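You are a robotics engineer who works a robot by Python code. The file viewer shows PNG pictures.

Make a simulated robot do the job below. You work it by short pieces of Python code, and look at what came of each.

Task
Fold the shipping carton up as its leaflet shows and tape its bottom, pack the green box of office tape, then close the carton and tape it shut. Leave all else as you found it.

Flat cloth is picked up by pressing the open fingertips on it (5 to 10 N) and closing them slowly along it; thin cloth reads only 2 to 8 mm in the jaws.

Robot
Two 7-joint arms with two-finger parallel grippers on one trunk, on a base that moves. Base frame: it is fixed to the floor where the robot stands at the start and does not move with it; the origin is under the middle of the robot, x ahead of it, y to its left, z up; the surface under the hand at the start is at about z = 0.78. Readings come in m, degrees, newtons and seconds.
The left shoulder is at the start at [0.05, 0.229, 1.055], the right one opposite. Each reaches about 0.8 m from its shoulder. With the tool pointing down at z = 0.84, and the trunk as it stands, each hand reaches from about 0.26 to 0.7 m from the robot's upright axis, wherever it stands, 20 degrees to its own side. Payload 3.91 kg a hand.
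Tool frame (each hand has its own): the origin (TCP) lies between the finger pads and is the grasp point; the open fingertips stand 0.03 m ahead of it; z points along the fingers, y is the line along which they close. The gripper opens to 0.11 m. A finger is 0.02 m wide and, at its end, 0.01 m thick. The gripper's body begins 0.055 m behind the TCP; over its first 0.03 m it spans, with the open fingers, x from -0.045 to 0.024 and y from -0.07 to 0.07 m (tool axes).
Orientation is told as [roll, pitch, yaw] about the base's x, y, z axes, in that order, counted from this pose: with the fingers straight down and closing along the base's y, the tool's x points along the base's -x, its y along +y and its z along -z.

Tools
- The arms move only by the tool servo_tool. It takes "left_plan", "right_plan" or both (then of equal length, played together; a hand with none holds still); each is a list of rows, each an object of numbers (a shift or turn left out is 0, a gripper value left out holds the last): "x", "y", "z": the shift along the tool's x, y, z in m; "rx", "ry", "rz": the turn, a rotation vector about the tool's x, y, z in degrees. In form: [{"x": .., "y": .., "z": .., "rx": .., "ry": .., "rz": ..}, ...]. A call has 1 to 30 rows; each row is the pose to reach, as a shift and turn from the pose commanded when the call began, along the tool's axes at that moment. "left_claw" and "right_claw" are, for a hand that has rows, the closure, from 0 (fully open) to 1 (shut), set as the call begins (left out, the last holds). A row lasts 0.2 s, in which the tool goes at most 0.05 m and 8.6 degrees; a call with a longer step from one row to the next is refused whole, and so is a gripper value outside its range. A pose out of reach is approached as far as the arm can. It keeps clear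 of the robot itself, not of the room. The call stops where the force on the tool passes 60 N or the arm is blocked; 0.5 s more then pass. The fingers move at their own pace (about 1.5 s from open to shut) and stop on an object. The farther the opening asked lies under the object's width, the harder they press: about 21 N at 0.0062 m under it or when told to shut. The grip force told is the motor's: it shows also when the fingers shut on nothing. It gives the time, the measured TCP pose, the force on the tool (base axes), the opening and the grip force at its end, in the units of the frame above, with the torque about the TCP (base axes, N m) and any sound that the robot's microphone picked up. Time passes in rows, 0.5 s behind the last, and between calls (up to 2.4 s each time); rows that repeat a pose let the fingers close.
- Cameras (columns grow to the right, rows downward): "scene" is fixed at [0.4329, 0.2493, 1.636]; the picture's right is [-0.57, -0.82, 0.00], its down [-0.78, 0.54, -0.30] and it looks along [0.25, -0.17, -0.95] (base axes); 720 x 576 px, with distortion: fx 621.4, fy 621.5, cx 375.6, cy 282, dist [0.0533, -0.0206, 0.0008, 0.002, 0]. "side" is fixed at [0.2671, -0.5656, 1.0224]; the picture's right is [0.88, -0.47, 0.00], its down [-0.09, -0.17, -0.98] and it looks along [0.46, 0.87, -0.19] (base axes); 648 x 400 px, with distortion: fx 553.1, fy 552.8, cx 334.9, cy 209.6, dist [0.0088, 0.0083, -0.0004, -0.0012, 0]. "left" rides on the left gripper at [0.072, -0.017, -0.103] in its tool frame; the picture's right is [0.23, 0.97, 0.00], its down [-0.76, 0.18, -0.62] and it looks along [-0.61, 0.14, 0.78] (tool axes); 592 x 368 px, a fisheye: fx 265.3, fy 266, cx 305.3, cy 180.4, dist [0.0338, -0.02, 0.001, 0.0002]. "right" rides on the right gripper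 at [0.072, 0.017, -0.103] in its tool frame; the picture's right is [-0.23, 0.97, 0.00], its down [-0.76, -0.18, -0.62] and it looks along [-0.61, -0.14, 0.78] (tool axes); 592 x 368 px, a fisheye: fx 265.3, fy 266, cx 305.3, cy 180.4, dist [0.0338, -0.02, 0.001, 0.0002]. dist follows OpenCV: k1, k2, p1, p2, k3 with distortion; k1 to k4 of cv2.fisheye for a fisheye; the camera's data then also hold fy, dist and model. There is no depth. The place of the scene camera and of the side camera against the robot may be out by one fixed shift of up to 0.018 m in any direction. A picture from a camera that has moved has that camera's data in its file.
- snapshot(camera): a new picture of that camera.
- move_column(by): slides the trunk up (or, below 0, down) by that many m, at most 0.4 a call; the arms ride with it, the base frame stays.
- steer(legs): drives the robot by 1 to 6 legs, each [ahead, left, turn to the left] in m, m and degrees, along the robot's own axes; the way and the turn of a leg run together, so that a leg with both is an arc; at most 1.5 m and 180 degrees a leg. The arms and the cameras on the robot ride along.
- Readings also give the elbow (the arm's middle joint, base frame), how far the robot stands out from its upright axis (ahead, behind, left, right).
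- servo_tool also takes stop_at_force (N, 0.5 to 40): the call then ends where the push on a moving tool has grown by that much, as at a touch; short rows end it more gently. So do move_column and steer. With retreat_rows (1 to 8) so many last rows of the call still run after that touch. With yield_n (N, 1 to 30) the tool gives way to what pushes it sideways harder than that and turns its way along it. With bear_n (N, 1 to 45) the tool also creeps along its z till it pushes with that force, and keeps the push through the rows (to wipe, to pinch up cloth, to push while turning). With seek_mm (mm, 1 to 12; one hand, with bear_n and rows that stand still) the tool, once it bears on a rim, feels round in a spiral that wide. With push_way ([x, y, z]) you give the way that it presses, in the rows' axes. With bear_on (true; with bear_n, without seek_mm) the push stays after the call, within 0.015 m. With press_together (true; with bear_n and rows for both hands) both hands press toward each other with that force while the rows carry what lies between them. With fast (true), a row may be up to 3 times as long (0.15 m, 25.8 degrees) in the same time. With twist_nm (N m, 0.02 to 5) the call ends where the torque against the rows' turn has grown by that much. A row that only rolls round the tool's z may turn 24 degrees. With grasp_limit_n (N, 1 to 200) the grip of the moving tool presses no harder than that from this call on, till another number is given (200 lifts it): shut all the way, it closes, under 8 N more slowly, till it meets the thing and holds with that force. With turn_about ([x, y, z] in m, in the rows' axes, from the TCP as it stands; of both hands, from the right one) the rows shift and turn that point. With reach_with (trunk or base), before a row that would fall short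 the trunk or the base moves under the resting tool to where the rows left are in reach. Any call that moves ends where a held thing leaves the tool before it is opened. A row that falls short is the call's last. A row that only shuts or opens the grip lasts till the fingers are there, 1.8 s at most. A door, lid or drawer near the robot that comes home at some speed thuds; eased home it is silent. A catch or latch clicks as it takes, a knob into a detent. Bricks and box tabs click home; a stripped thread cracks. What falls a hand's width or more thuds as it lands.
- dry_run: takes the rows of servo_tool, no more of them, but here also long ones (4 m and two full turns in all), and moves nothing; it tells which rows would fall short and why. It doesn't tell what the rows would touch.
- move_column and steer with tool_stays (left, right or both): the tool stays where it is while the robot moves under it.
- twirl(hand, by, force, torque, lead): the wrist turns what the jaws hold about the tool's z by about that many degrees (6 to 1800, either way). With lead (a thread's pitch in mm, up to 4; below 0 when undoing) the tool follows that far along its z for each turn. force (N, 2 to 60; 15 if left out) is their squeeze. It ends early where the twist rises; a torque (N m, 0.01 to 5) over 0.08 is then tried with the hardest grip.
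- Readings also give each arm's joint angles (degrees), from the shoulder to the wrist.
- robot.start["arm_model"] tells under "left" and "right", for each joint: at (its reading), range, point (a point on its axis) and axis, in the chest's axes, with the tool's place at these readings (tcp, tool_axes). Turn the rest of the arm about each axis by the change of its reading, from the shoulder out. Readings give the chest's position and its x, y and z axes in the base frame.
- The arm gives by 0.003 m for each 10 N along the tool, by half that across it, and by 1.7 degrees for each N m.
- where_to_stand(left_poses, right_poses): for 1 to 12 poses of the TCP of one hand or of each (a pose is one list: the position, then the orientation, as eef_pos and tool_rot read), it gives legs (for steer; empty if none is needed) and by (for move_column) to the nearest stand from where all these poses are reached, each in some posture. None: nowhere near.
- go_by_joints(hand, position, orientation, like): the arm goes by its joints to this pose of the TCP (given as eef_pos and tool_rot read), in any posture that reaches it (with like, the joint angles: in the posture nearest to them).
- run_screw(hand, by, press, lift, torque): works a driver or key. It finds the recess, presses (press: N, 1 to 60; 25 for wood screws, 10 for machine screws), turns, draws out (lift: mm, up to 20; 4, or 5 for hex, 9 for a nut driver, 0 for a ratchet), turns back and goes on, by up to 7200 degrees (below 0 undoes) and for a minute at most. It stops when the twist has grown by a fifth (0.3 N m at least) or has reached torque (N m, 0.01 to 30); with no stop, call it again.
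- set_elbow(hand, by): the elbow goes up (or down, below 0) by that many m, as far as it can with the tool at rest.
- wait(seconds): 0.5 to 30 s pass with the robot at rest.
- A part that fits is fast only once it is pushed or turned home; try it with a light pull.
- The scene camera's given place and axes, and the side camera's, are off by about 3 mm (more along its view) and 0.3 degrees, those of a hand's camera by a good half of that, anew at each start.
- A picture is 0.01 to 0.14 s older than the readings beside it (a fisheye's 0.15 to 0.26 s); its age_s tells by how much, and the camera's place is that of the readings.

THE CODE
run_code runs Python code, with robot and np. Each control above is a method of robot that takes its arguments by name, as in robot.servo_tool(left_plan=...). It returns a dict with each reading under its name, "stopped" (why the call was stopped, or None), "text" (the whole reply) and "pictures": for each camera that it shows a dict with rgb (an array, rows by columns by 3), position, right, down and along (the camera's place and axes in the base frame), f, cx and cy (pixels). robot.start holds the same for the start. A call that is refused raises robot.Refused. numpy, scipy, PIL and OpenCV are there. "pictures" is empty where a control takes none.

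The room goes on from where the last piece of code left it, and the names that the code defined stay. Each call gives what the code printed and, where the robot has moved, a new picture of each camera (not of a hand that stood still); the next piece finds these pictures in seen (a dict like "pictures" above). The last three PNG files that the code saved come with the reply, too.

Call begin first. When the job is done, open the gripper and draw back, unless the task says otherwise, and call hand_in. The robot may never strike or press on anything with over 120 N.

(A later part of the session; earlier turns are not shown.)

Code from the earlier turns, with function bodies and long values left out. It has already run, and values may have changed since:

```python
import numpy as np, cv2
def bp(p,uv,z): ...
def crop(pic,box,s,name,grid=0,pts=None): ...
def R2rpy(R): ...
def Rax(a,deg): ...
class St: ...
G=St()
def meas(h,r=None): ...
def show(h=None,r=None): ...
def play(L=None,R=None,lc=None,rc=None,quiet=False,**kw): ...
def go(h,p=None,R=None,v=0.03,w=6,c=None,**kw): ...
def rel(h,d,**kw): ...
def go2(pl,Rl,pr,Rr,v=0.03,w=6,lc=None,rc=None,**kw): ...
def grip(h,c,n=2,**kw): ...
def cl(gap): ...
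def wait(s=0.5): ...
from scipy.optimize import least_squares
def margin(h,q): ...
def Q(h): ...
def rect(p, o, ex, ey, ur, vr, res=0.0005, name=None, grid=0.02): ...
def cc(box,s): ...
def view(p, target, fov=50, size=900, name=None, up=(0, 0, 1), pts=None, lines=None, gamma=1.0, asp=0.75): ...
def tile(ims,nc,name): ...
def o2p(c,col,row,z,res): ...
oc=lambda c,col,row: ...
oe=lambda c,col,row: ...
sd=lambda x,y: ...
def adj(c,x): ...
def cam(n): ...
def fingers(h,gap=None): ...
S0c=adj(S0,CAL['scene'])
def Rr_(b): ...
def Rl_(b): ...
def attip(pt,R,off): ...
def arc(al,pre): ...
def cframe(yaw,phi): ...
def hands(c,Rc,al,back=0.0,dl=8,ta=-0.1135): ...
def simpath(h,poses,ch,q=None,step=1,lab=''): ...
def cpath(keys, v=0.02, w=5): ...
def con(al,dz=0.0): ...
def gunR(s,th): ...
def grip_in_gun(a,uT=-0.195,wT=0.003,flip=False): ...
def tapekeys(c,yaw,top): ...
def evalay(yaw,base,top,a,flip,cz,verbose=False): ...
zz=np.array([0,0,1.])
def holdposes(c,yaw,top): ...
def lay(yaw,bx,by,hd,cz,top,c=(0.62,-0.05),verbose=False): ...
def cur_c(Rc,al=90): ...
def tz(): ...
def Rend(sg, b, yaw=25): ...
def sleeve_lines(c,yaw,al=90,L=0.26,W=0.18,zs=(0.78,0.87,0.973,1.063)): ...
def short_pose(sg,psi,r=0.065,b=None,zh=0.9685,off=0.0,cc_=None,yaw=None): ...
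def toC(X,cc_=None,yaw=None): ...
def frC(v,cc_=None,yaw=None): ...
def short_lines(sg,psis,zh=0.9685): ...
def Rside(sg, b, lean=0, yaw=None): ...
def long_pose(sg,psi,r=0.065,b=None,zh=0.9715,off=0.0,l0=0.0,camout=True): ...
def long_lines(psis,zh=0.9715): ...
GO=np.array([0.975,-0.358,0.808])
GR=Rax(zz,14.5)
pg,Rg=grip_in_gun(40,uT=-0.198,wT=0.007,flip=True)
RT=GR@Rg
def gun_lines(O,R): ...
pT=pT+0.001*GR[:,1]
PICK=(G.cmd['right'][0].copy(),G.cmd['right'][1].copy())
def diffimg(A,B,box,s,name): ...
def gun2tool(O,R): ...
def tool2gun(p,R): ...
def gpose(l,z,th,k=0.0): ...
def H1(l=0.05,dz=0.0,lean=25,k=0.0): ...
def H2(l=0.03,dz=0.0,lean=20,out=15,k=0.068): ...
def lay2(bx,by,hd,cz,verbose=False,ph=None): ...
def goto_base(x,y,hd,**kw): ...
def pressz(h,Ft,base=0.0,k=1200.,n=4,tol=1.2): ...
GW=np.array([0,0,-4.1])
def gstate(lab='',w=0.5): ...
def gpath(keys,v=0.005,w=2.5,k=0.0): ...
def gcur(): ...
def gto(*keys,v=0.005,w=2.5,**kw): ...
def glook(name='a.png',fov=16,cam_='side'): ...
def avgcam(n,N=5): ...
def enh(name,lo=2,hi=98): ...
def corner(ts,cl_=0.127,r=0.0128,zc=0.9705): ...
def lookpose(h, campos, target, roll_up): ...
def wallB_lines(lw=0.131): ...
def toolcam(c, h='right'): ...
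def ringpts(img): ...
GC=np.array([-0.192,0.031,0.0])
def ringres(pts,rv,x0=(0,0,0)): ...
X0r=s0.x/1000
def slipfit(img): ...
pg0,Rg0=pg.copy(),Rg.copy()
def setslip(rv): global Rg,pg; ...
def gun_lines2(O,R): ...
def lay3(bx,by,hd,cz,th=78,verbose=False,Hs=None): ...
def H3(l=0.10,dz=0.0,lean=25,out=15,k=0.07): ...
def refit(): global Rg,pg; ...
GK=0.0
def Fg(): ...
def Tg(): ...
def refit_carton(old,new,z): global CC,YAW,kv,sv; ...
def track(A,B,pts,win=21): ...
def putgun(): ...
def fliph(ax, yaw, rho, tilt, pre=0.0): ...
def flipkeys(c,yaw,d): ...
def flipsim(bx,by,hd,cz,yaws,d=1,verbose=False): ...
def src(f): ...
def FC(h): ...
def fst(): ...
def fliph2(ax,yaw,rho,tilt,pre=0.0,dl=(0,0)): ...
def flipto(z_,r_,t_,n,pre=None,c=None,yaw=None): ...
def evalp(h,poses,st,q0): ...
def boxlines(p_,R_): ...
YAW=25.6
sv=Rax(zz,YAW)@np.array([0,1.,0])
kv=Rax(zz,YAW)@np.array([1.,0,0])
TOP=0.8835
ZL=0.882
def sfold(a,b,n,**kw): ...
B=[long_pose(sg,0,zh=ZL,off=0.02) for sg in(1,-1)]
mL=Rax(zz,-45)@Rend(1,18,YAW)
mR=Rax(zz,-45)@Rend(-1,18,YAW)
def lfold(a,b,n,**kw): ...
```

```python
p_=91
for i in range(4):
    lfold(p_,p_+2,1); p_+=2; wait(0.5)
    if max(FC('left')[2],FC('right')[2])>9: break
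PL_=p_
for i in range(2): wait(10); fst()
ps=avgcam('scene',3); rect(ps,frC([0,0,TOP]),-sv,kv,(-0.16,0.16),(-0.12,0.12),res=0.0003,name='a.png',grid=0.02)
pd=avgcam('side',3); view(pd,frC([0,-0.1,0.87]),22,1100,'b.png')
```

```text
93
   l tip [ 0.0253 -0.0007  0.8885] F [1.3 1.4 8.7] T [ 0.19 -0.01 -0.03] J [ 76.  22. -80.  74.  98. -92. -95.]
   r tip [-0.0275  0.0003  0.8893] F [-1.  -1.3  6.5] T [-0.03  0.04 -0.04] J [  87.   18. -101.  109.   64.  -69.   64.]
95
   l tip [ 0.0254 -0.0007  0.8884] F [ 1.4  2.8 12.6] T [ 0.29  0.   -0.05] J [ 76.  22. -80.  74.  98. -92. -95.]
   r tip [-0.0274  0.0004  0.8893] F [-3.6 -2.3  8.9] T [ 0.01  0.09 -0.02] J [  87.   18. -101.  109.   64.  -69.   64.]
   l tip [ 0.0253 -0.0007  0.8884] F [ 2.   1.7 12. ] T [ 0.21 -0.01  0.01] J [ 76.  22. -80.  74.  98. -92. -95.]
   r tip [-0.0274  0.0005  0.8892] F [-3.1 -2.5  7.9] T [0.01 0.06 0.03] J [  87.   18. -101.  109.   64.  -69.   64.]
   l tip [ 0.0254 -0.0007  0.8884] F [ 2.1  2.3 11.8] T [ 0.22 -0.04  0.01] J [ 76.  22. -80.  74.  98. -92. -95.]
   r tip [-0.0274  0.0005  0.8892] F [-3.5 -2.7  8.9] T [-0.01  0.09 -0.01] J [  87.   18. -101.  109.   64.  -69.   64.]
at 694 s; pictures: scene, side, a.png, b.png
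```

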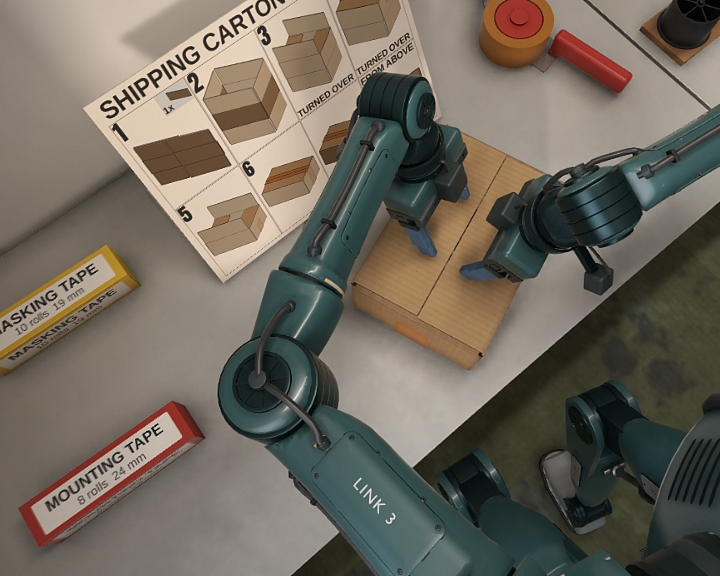

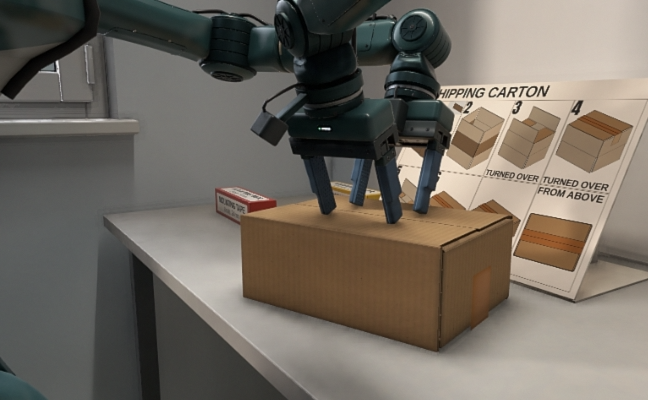

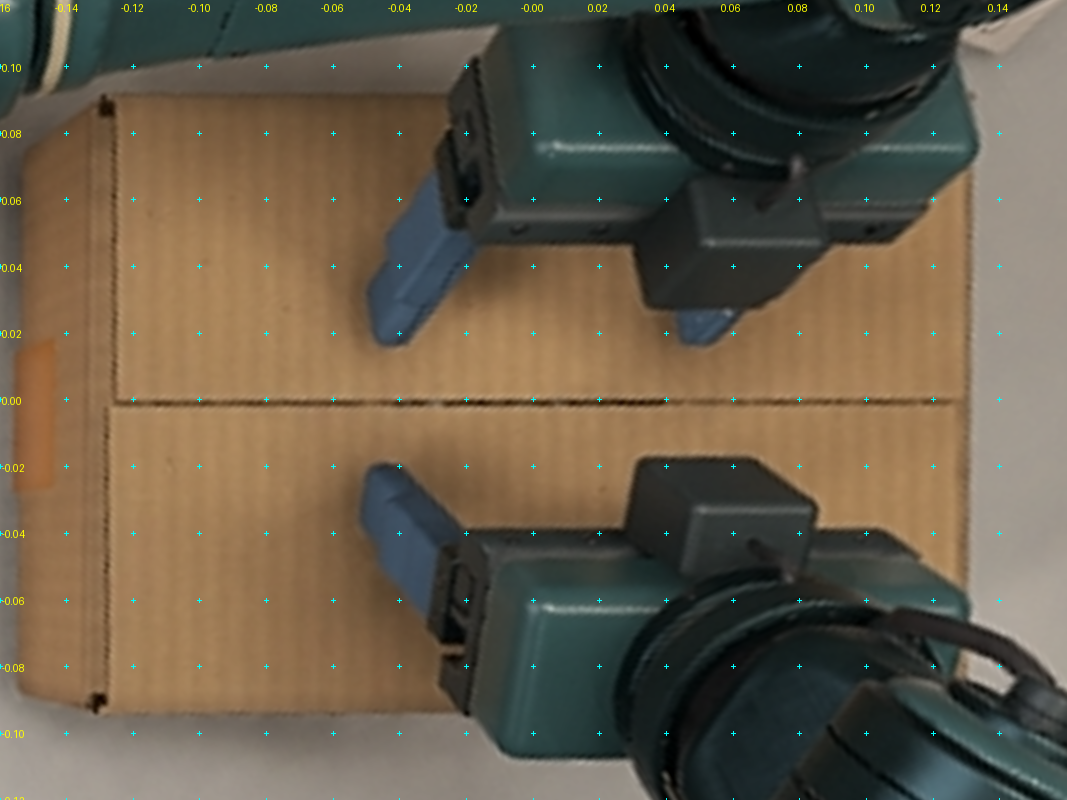

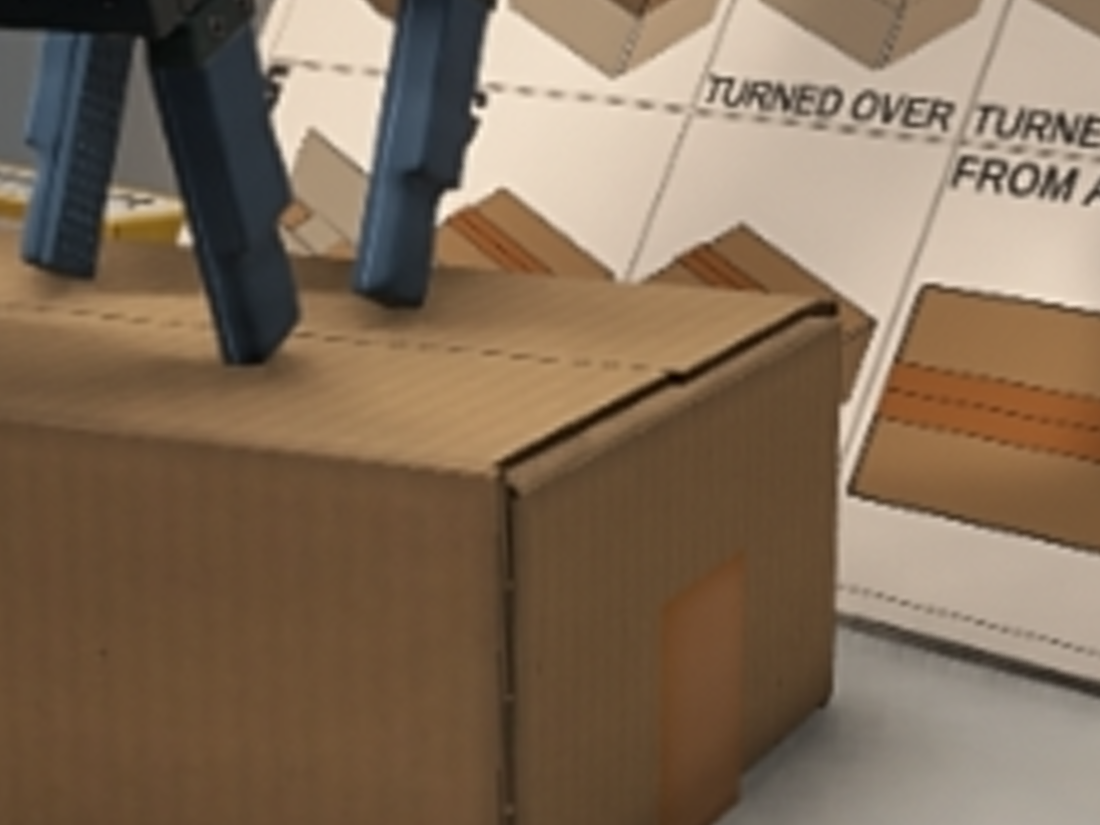

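```python
TOP=0.885
lfold(PL_,85,3); lfold(85,60,6)
A=[long_pose(sg,60,zh=ZL) for sg in(1,-1)]
go2(frC([0.10,0,1.03]),None,frC([-0.10,0,1.03]),None,v=0.025,quiet=True)
go2(frC([0.10,0.13,1.05]),mL,frC([-0.10,-0.13,1.05]),mR,quiet=True)
go2(frC([0.05,0.24,1.06]),Rend(1,25,YAW),frC([-0.06,-0.24,1.05]),Rend(-1,20,YAW))
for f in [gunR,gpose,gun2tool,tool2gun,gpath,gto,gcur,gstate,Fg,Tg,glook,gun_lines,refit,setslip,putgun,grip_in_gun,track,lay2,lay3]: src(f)
print(GK,PICK,pT,R2rpy(RT),GO,pg0,pg)
```

```text
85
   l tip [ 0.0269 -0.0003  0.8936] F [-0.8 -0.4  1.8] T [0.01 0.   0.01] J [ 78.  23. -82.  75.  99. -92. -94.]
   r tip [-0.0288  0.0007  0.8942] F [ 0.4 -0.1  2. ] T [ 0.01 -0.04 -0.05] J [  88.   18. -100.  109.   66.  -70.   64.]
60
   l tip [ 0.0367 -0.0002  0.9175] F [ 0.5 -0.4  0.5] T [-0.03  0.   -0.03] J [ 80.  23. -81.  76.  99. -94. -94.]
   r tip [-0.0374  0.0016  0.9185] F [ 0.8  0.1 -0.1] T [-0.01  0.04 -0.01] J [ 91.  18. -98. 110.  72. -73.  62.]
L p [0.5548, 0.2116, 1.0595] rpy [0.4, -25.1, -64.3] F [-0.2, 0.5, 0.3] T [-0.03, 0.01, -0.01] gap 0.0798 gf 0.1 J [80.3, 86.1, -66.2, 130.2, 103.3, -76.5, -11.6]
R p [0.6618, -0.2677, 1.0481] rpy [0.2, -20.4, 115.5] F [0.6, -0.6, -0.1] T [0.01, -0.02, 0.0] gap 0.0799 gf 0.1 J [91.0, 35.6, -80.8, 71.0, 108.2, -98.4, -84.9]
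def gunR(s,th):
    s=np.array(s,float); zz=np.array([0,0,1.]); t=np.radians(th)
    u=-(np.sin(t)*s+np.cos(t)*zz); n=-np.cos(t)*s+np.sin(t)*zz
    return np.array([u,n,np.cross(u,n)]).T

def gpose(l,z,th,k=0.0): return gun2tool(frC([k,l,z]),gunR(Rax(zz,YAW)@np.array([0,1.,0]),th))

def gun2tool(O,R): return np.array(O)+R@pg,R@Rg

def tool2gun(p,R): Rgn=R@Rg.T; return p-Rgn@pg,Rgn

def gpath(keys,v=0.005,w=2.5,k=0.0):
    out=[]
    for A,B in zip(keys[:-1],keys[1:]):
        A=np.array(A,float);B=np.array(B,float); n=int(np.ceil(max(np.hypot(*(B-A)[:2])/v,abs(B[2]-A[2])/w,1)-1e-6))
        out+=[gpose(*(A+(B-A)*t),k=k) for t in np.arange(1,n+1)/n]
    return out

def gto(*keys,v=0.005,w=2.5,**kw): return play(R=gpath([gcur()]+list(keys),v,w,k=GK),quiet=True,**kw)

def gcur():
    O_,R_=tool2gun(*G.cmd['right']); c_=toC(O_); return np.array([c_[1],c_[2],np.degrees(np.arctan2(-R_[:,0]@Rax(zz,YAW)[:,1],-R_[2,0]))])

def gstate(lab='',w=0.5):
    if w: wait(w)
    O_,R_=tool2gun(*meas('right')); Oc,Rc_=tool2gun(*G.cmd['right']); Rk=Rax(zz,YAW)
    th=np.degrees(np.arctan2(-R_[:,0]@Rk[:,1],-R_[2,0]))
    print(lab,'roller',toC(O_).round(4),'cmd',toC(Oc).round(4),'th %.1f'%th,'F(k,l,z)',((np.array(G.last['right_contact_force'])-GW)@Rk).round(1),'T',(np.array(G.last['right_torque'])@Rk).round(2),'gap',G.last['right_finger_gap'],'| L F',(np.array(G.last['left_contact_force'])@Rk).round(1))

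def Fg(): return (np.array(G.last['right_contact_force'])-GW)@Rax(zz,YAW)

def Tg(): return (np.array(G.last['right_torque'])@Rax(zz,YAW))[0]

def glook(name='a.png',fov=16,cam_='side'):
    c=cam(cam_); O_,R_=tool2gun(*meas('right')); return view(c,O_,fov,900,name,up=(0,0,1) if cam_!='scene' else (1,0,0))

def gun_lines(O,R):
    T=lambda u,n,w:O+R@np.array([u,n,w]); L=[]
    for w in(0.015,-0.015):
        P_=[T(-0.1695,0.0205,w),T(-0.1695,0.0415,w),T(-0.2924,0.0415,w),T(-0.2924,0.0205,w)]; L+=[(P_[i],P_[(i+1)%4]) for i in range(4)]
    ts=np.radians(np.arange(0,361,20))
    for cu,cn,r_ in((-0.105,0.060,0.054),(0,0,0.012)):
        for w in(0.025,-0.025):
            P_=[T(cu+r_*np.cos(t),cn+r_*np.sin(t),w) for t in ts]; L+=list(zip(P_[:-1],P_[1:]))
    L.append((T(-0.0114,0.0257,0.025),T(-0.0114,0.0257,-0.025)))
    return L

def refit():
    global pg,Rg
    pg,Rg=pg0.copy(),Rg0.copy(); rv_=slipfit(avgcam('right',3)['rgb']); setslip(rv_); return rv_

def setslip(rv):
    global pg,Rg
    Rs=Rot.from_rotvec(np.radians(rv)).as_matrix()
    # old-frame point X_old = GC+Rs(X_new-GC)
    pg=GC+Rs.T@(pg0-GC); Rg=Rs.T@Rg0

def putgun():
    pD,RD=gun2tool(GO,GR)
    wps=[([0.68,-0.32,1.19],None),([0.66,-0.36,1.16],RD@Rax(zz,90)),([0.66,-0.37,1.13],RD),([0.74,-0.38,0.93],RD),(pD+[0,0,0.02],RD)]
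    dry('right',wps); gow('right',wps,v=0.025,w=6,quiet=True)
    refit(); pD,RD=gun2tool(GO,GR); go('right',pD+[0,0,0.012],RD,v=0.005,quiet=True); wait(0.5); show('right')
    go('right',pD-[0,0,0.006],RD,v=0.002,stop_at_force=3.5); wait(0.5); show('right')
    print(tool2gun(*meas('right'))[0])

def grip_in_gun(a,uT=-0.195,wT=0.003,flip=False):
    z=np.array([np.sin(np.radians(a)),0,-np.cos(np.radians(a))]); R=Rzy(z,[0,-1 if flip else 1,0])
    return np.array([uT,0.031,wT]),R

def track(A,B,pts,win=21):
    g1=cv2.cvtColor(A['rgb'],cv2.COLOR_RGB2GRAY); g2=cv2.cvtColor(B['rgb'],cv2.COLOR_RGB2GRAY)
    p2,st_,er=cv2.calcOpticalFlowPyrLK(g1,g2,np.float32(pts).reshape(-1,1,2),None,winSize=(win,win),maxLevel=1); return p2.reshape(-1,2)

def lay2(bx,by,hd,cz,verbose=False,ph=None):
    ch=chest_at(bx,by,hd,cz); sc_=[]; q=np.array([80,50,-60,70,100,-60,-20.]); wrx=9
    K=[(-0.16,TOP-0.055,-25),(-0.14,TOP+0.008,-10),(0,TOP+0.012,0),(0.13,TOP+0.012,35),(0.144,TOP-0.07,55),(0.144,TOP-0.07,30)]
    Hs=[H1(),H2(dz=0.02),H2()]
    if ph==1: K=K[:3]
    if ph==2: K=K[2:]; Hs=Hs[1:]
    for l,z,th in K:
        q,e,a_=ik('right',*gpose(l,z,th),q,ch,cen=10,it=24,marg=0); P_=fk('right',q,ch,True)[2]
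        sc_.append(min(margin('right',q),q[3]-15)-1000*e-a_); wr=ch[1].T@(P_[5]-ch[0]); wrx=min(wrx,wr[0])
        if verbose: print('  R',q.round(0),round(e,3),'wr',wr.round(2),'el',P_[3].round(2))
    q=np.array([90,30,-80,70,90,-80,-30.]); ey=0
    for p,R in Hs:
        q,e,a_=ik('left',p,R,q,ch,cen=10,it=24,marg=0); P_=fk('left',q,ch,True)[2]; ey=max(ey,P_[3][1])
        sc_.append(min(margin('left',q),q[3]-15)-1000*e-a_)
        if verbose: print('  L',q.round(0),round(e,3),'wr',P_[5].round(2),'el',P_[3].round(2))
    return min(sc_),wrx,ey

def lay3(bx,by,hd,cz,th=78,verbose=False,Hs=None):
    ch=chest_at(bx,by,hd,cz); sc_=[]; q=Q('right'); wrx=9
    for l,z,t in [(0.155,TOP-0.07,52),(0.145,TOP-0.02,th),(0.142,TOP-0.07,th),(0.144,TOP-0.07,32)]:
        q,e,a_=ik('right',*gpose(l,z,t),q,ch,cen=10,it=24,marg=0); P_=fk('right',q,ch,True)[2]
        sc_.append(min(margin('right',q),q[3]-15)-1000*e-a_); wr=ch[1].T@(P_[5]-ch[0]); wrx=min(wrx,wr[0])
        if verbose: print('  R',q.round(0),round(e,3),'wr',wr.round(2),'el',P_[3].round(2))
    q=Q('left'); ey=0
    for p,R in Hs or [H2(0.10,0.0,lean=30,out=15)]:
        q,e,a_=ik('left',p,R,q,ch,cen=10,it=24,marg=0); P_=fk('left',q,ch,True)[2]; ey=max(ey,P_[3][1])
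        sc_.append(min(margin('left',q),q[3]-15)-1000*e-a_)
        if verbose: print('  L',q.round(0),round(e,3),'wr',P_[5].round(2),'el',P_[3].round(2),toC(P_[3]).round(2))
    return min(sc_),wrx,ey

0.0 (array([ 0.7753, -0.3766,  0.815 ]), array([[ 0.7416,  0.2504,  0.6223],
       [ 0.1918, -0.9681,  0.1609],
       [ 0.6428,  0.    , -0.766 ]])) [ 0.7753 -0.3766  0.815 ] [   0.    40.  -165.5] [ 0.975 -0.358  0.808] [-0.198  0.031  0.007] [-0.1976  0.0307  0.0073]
at 703 s; pictures: scene, right, left, side
```

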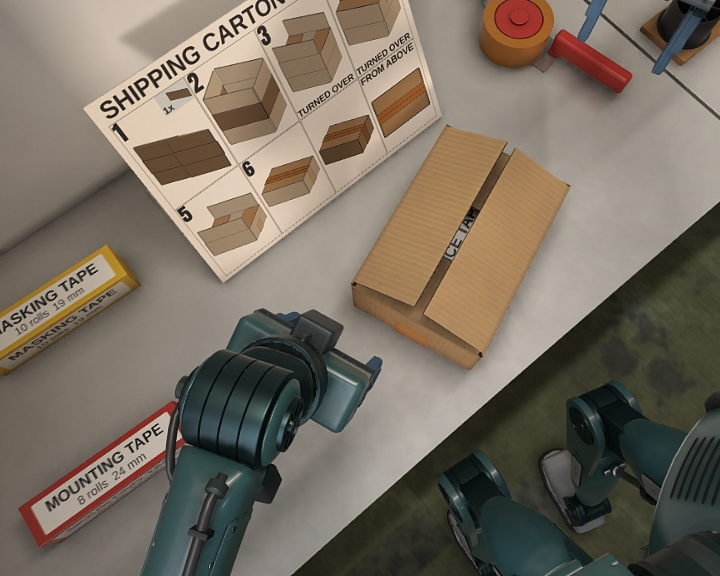

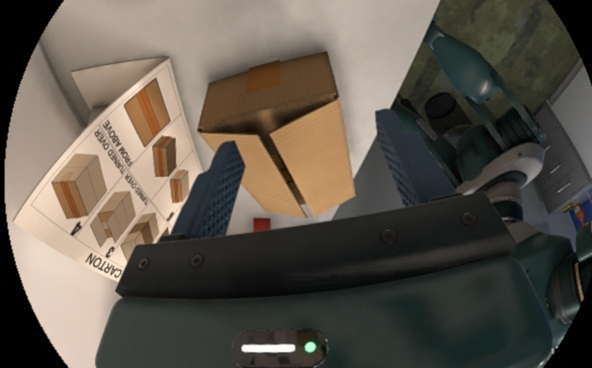

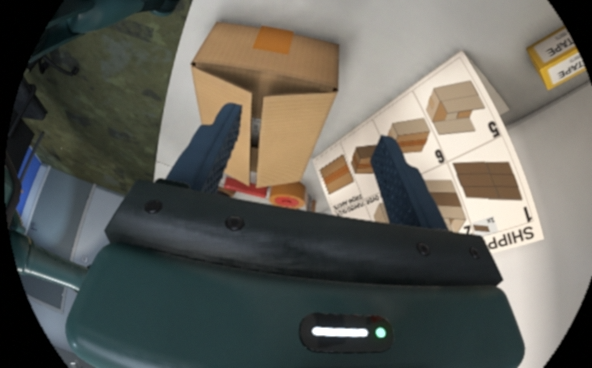

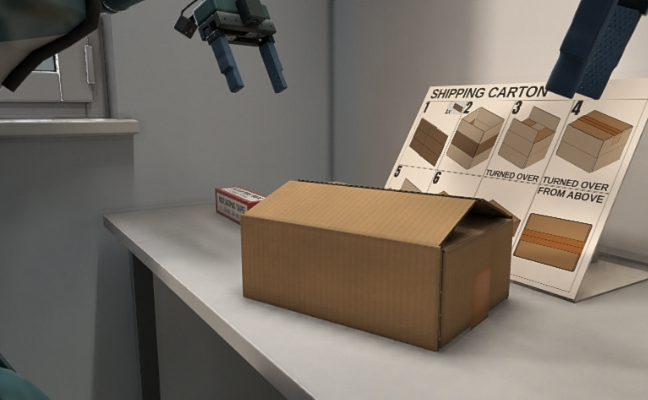

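```python
pg,Rg=pg0.copy(),Rg0.copy()
ps=avgcam('scene',4)
goto_base(0.185,-0.034,-5,tool_stays='both')
go('right',[0.69,-0.37,1.02],RT,c=cl(0.045),quiet=True)
ps=avgcam('scene',4)
go('right',pT-0.09*RT[:,2],RT,v=0.02); wait(0.5)
pr=avgcam('right',3)
view(pr,GO+GR@np.array([-0.17,0.04,0]),75,1000,'a.png',up=(1,0,0),lines=gun_lines(GO,GR))
view(ps,GO+GR@np.array([-0.17,0.04,0]),16,1000,'b.png',up=(1,0,0),lines=gun_lines(GO,GR))
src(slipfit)
```

```text
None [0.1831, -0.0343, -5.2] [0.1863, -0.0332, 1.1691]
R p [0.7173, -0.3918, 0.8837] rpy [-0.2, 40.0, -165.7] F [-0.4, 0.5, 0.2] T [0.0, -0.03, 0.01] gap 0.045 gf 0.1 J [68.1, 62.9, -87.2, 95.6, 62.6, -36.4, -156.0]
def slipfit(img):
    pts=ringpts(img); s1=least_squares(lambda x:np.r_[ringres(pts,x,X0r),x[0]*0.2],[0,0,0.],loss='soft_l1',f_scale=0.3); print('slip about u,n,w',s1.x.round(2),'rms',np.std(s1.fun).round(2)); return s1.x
at 711 s; pictures: scene, right, side, a.png, b.png
```

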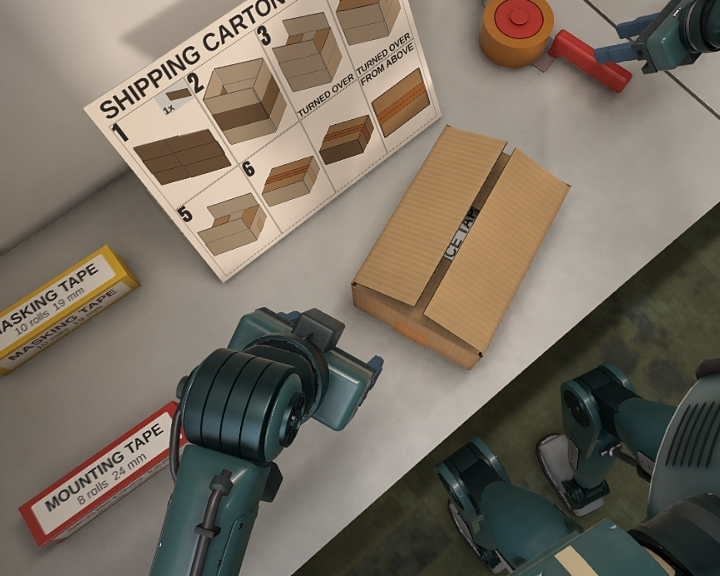

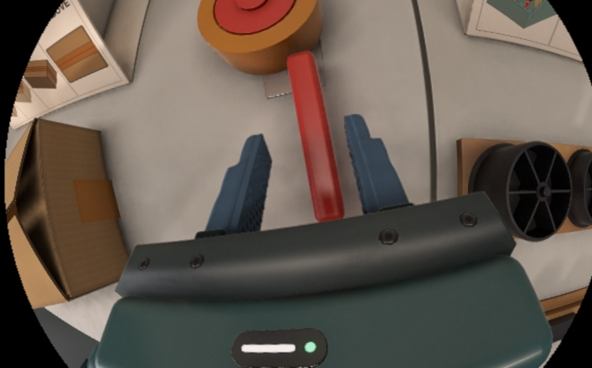

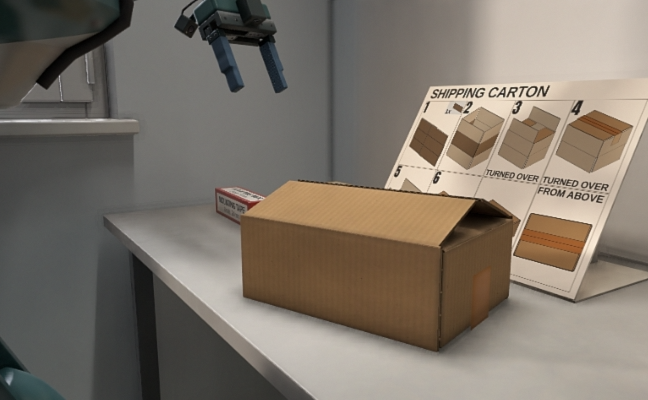

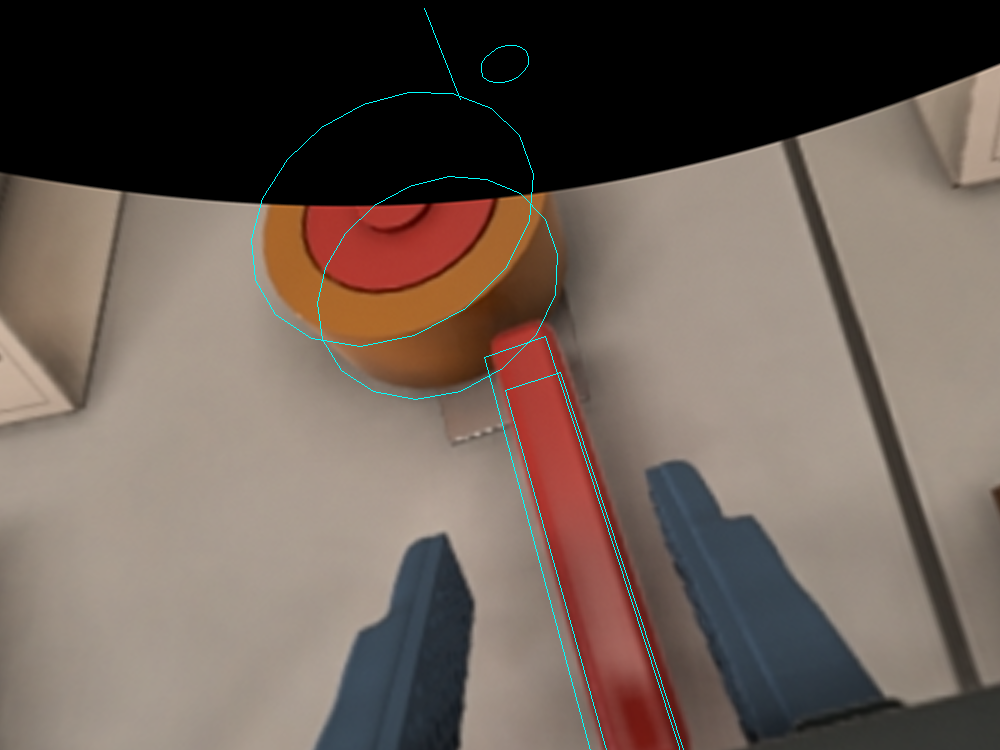

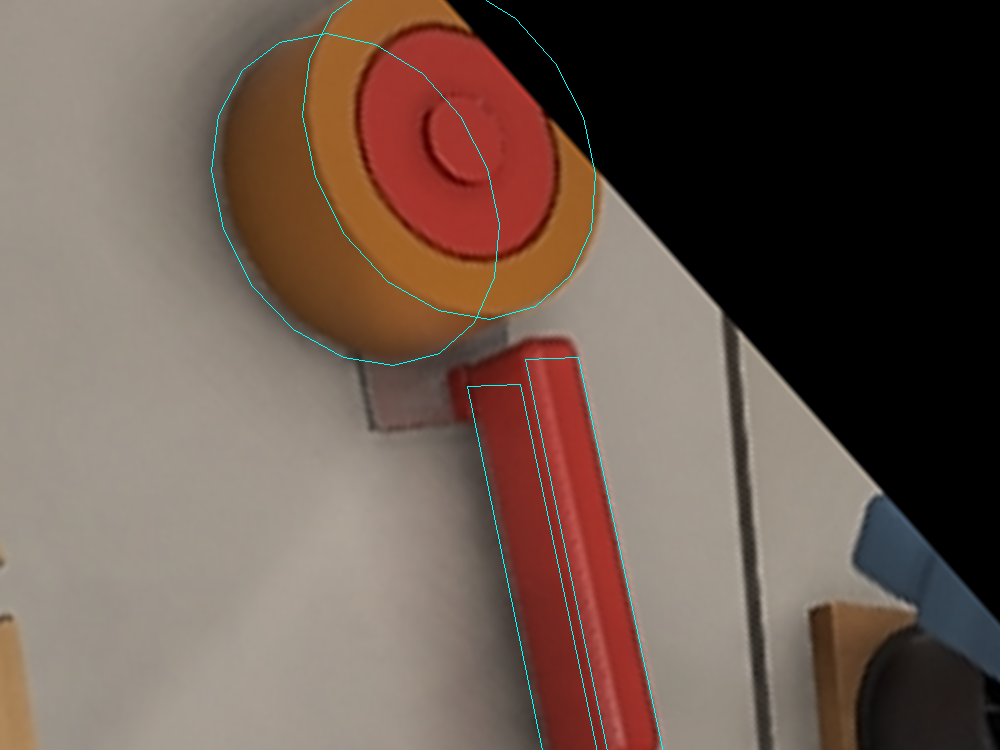

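```python
pts=np.array([[519,17],[505,30],[532,28],[558,34],[552,46],[622,88],[631,74]],float)
p2=track(S0c,ps,pts,win=15)
zs_=[0.836,0.834,0.834,0.823,0.815,0.81,0.823]
for a_,b_,z_ in zip(pts,p2,zs_): print((b_-a_).round(2),((bp(ps,b_,z_)-bp(S0c,a_,z_))@GR).round(4),((bp(S0c,a_,z_)-GO)@GR).round(3))
tile([crop(S0c,(470,0,650,110),4,'t.png',grid=10),crop(ps,(470,0,650,110),4,'t.png',grid=10)],2,'a.png')
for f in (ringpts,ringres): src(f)
print(GC,X0r if np.size(X0r)<10 else np.shape(X0r),GW)
```

```text
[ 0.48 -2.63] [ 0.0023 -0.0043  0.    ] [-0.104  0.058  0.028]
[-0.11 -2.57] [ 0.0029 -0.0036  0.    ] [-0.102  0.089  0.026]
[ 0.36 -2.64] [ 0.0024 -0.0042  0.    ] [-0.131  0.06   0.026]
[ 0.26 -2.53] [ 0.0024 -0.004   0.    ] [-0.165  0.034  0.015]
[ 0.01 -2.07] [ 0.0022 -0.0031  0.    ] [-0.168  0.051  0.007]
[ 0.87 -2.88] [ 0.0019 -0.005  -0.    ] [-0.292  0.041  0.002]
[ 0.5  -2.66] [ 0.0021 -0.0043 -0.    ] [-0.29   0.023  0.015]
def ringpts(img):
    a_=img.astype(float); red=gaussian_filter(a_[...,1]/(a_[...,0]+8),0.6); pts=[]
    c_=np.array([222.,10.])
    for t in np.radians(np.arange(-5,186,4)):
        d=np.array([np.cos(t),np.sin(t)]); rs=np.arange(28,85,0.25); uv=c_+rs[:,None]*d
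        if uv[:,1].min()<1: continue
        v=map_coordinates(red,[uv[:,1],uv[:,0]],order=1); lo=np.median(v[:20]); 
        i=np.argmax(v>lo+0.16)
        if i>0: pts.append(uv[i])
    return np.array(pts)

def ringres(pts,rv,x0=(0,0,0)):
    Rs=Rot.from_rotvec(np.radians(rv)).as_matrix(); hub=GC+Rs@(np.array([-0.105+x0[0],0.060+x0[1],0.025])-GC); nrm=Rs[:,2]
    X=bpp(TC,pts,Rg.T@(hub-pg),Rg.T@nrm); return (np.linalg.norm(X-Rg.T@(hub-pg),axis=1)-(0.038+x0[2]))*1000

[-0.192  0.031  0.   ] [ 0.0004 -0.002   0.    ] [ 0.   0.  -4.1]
at 711 s; pictures: t.png, a.png
```

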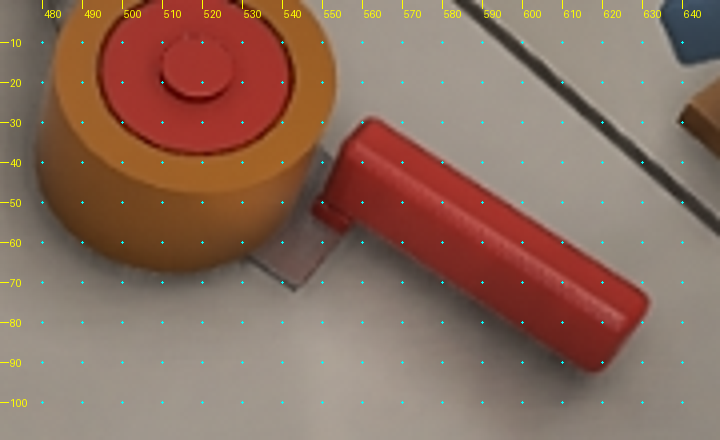

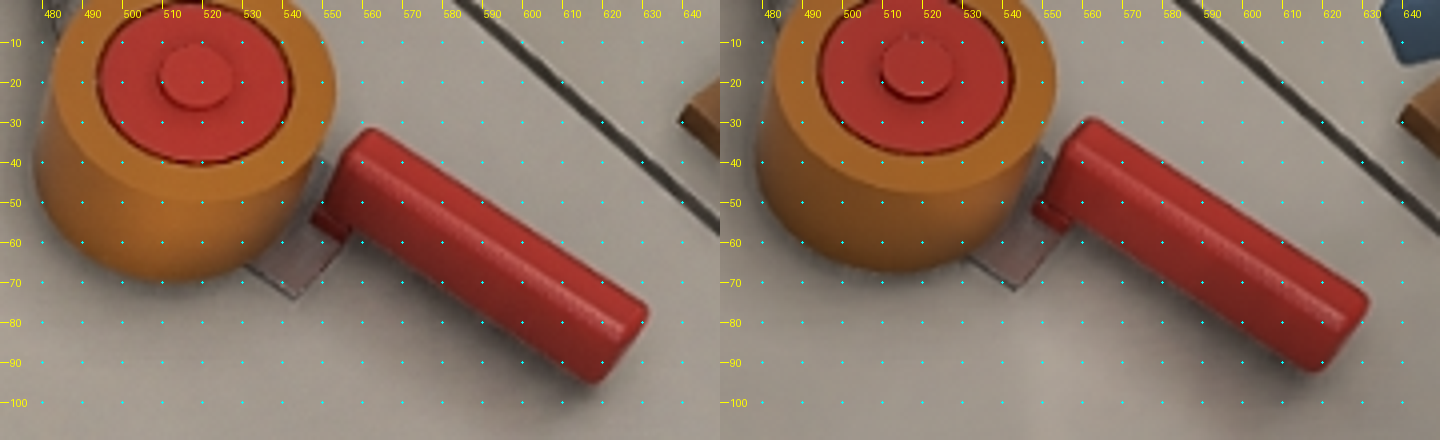

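```python
pT2=pT+GR@np.array([0.0023,-0.003,0])
go('right',pT2-0.05*RT[:,2],RT,v=0.015,quiet=True)
r=go('right',pT2,RT,v=0.008,stop_at_force=6); wait(0.5)
if not r['stopped']:
    e_=pT2-meas('right')[0]; print('err',e_)
    grip('right',1.0,n=5); wait(0.5); show('right'); refit()
    pg,Rg=pg0.copy(),Rg0.copy()
    rel('right',[0,0,0.025],v=0.005); wait(0.5); show('right'); refit()
```

```text
R p [0.7802, -0.3794, 0.8143] rpy [-0.3, 40.0, -165.7] F [1.3, -0.7, 0.1] T [0.02, 0.0, -0.03] gap 0.045 gf 0.0 J [64.3, 47.4, -88.4, 72.9, 67.7, -29.2, -164.7]
err [-0.0018  0.0008  0.0004]
R p [0.7814, -0.3784, 0.8164] rpy [-0.1, 40.0, -165.6] F [-0.8, 0.6, 0.7] T [-0.05, 0.06, 0.07] gap 0.0222 gf 21.2 J [64.3, 47.4, -88.4, 72.9, 67.6, -29.2, -164.7]
R p [0.7814, -0.3784, 0.8164] rpy [-0.1, 40.0, -165.6] F [1.1, 0.3, 0.0] T [-0.01, 0.09, 0.09] gap 0.0222 gf 20.8 J [64.3, 47.4, -88.4, 72.9, 67.6, -29.2, -164.7]
slip about u,n,w [7.4  8.86 4.35] rms 1.22
R p [0.7775, -0.3785, 0.8381] rpy [-0.3, 39.8, -165.7] F [0.6, 0.2, -4.3] T [-0.17, 0.33, 0.01] gap 0.0222 gf 21.3 J [66.3, 49.5, -87.7, 76.5, 67.5, -32.1, -163.7]
R p [0.7775, -0.3786, 0.8381] rpy [-0.3, 39.8, -165.7] F [-0.5, -0.3, -3.5] T [-0.16, 0.31, -0.01] gap 0.0222 gf 21.0 J [66.3, 49.5, -87.7, 76.5, 67.5, -32.1, -163.7]
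slip about u,n,w [7.59 9.31 4.71] rms 1.27
at 719 s; pictures: scene, right, side
```

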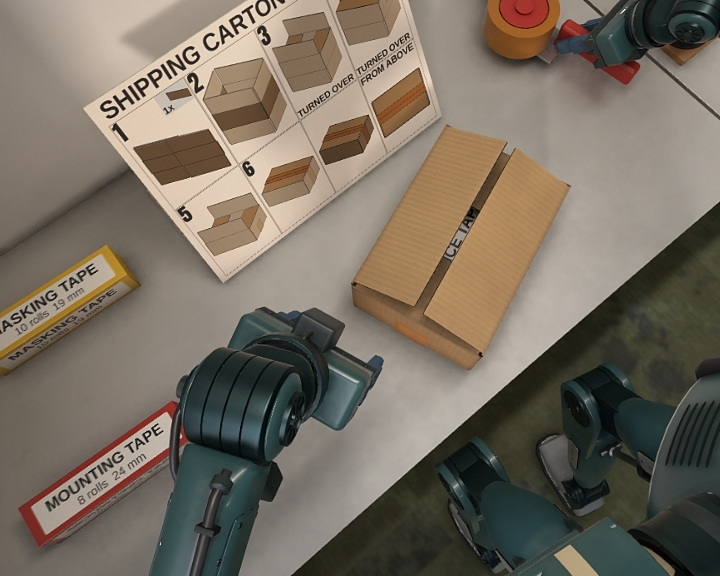

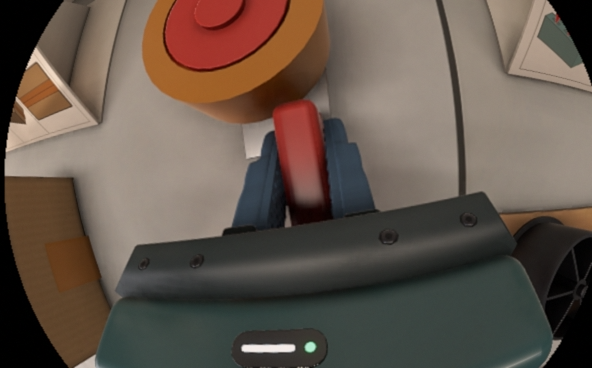

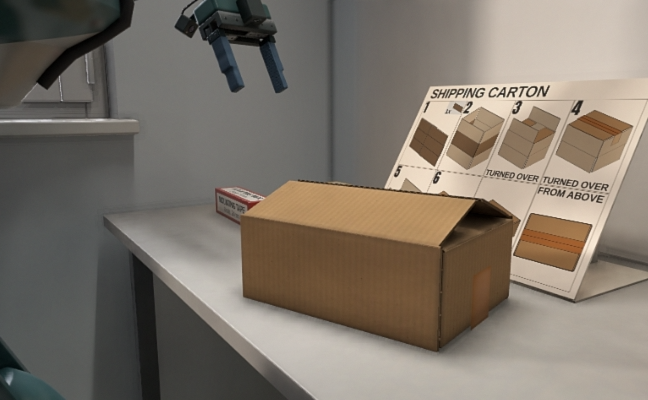

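```python
pg,Rg=pg0.copy(),Rg0.copy()
pr=avgcam('right',4); pts=ringpts(pr['rgb'])
s1=least_squares(lambda x:ringres(pts,[0,0,0],(x[0],x[1],0)),[0,0.],loss='soft_l1',f_scale=0.3); print(s1.x,np.std(s1.fun),X0r)
s2=least_squares(lambda x:ringres(pts,[0,0,0],x),[0,0,0.],loss='soft_l1',f_scale=0.3); print(s2.x,np.std(s2.fun))
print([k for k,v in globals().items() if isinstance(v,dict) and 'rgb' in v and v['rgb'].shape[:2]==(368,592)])
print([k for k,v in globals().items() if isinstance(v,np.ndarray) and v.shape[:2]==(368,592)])
O_,R_=tool2gun(*meas('right')); ps=avgcam('scene',4); pd=avgcam('side',3)
view(pr,O_+R_@np.array([-0.15,0.04,0]),75,1000,'a.png',up=(1,0,0),lines=gun_lines(O_,R_))
view(ps,O_+R_@np.array([-0.17,0.04,0]),16,1000,'b.png',up=(1,0,0),lines=gun_lines(O_,R_))
crop(pr,(120,0,400,230),4,'c.png',pts=pts)
```

```text
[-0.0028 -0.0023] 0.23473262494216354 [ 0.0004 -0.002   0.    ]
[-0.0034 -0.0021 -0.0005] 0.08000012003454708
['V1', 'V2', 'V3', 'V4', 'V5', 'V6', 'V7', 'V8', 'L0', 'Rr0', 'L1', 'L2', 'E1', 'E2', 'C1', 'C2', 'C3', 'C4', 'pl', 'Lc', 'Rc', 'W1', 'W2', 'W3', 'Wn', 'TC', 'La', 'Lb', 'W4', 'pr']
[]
at 719 s; pictures: a.png, b.png, c.png
```

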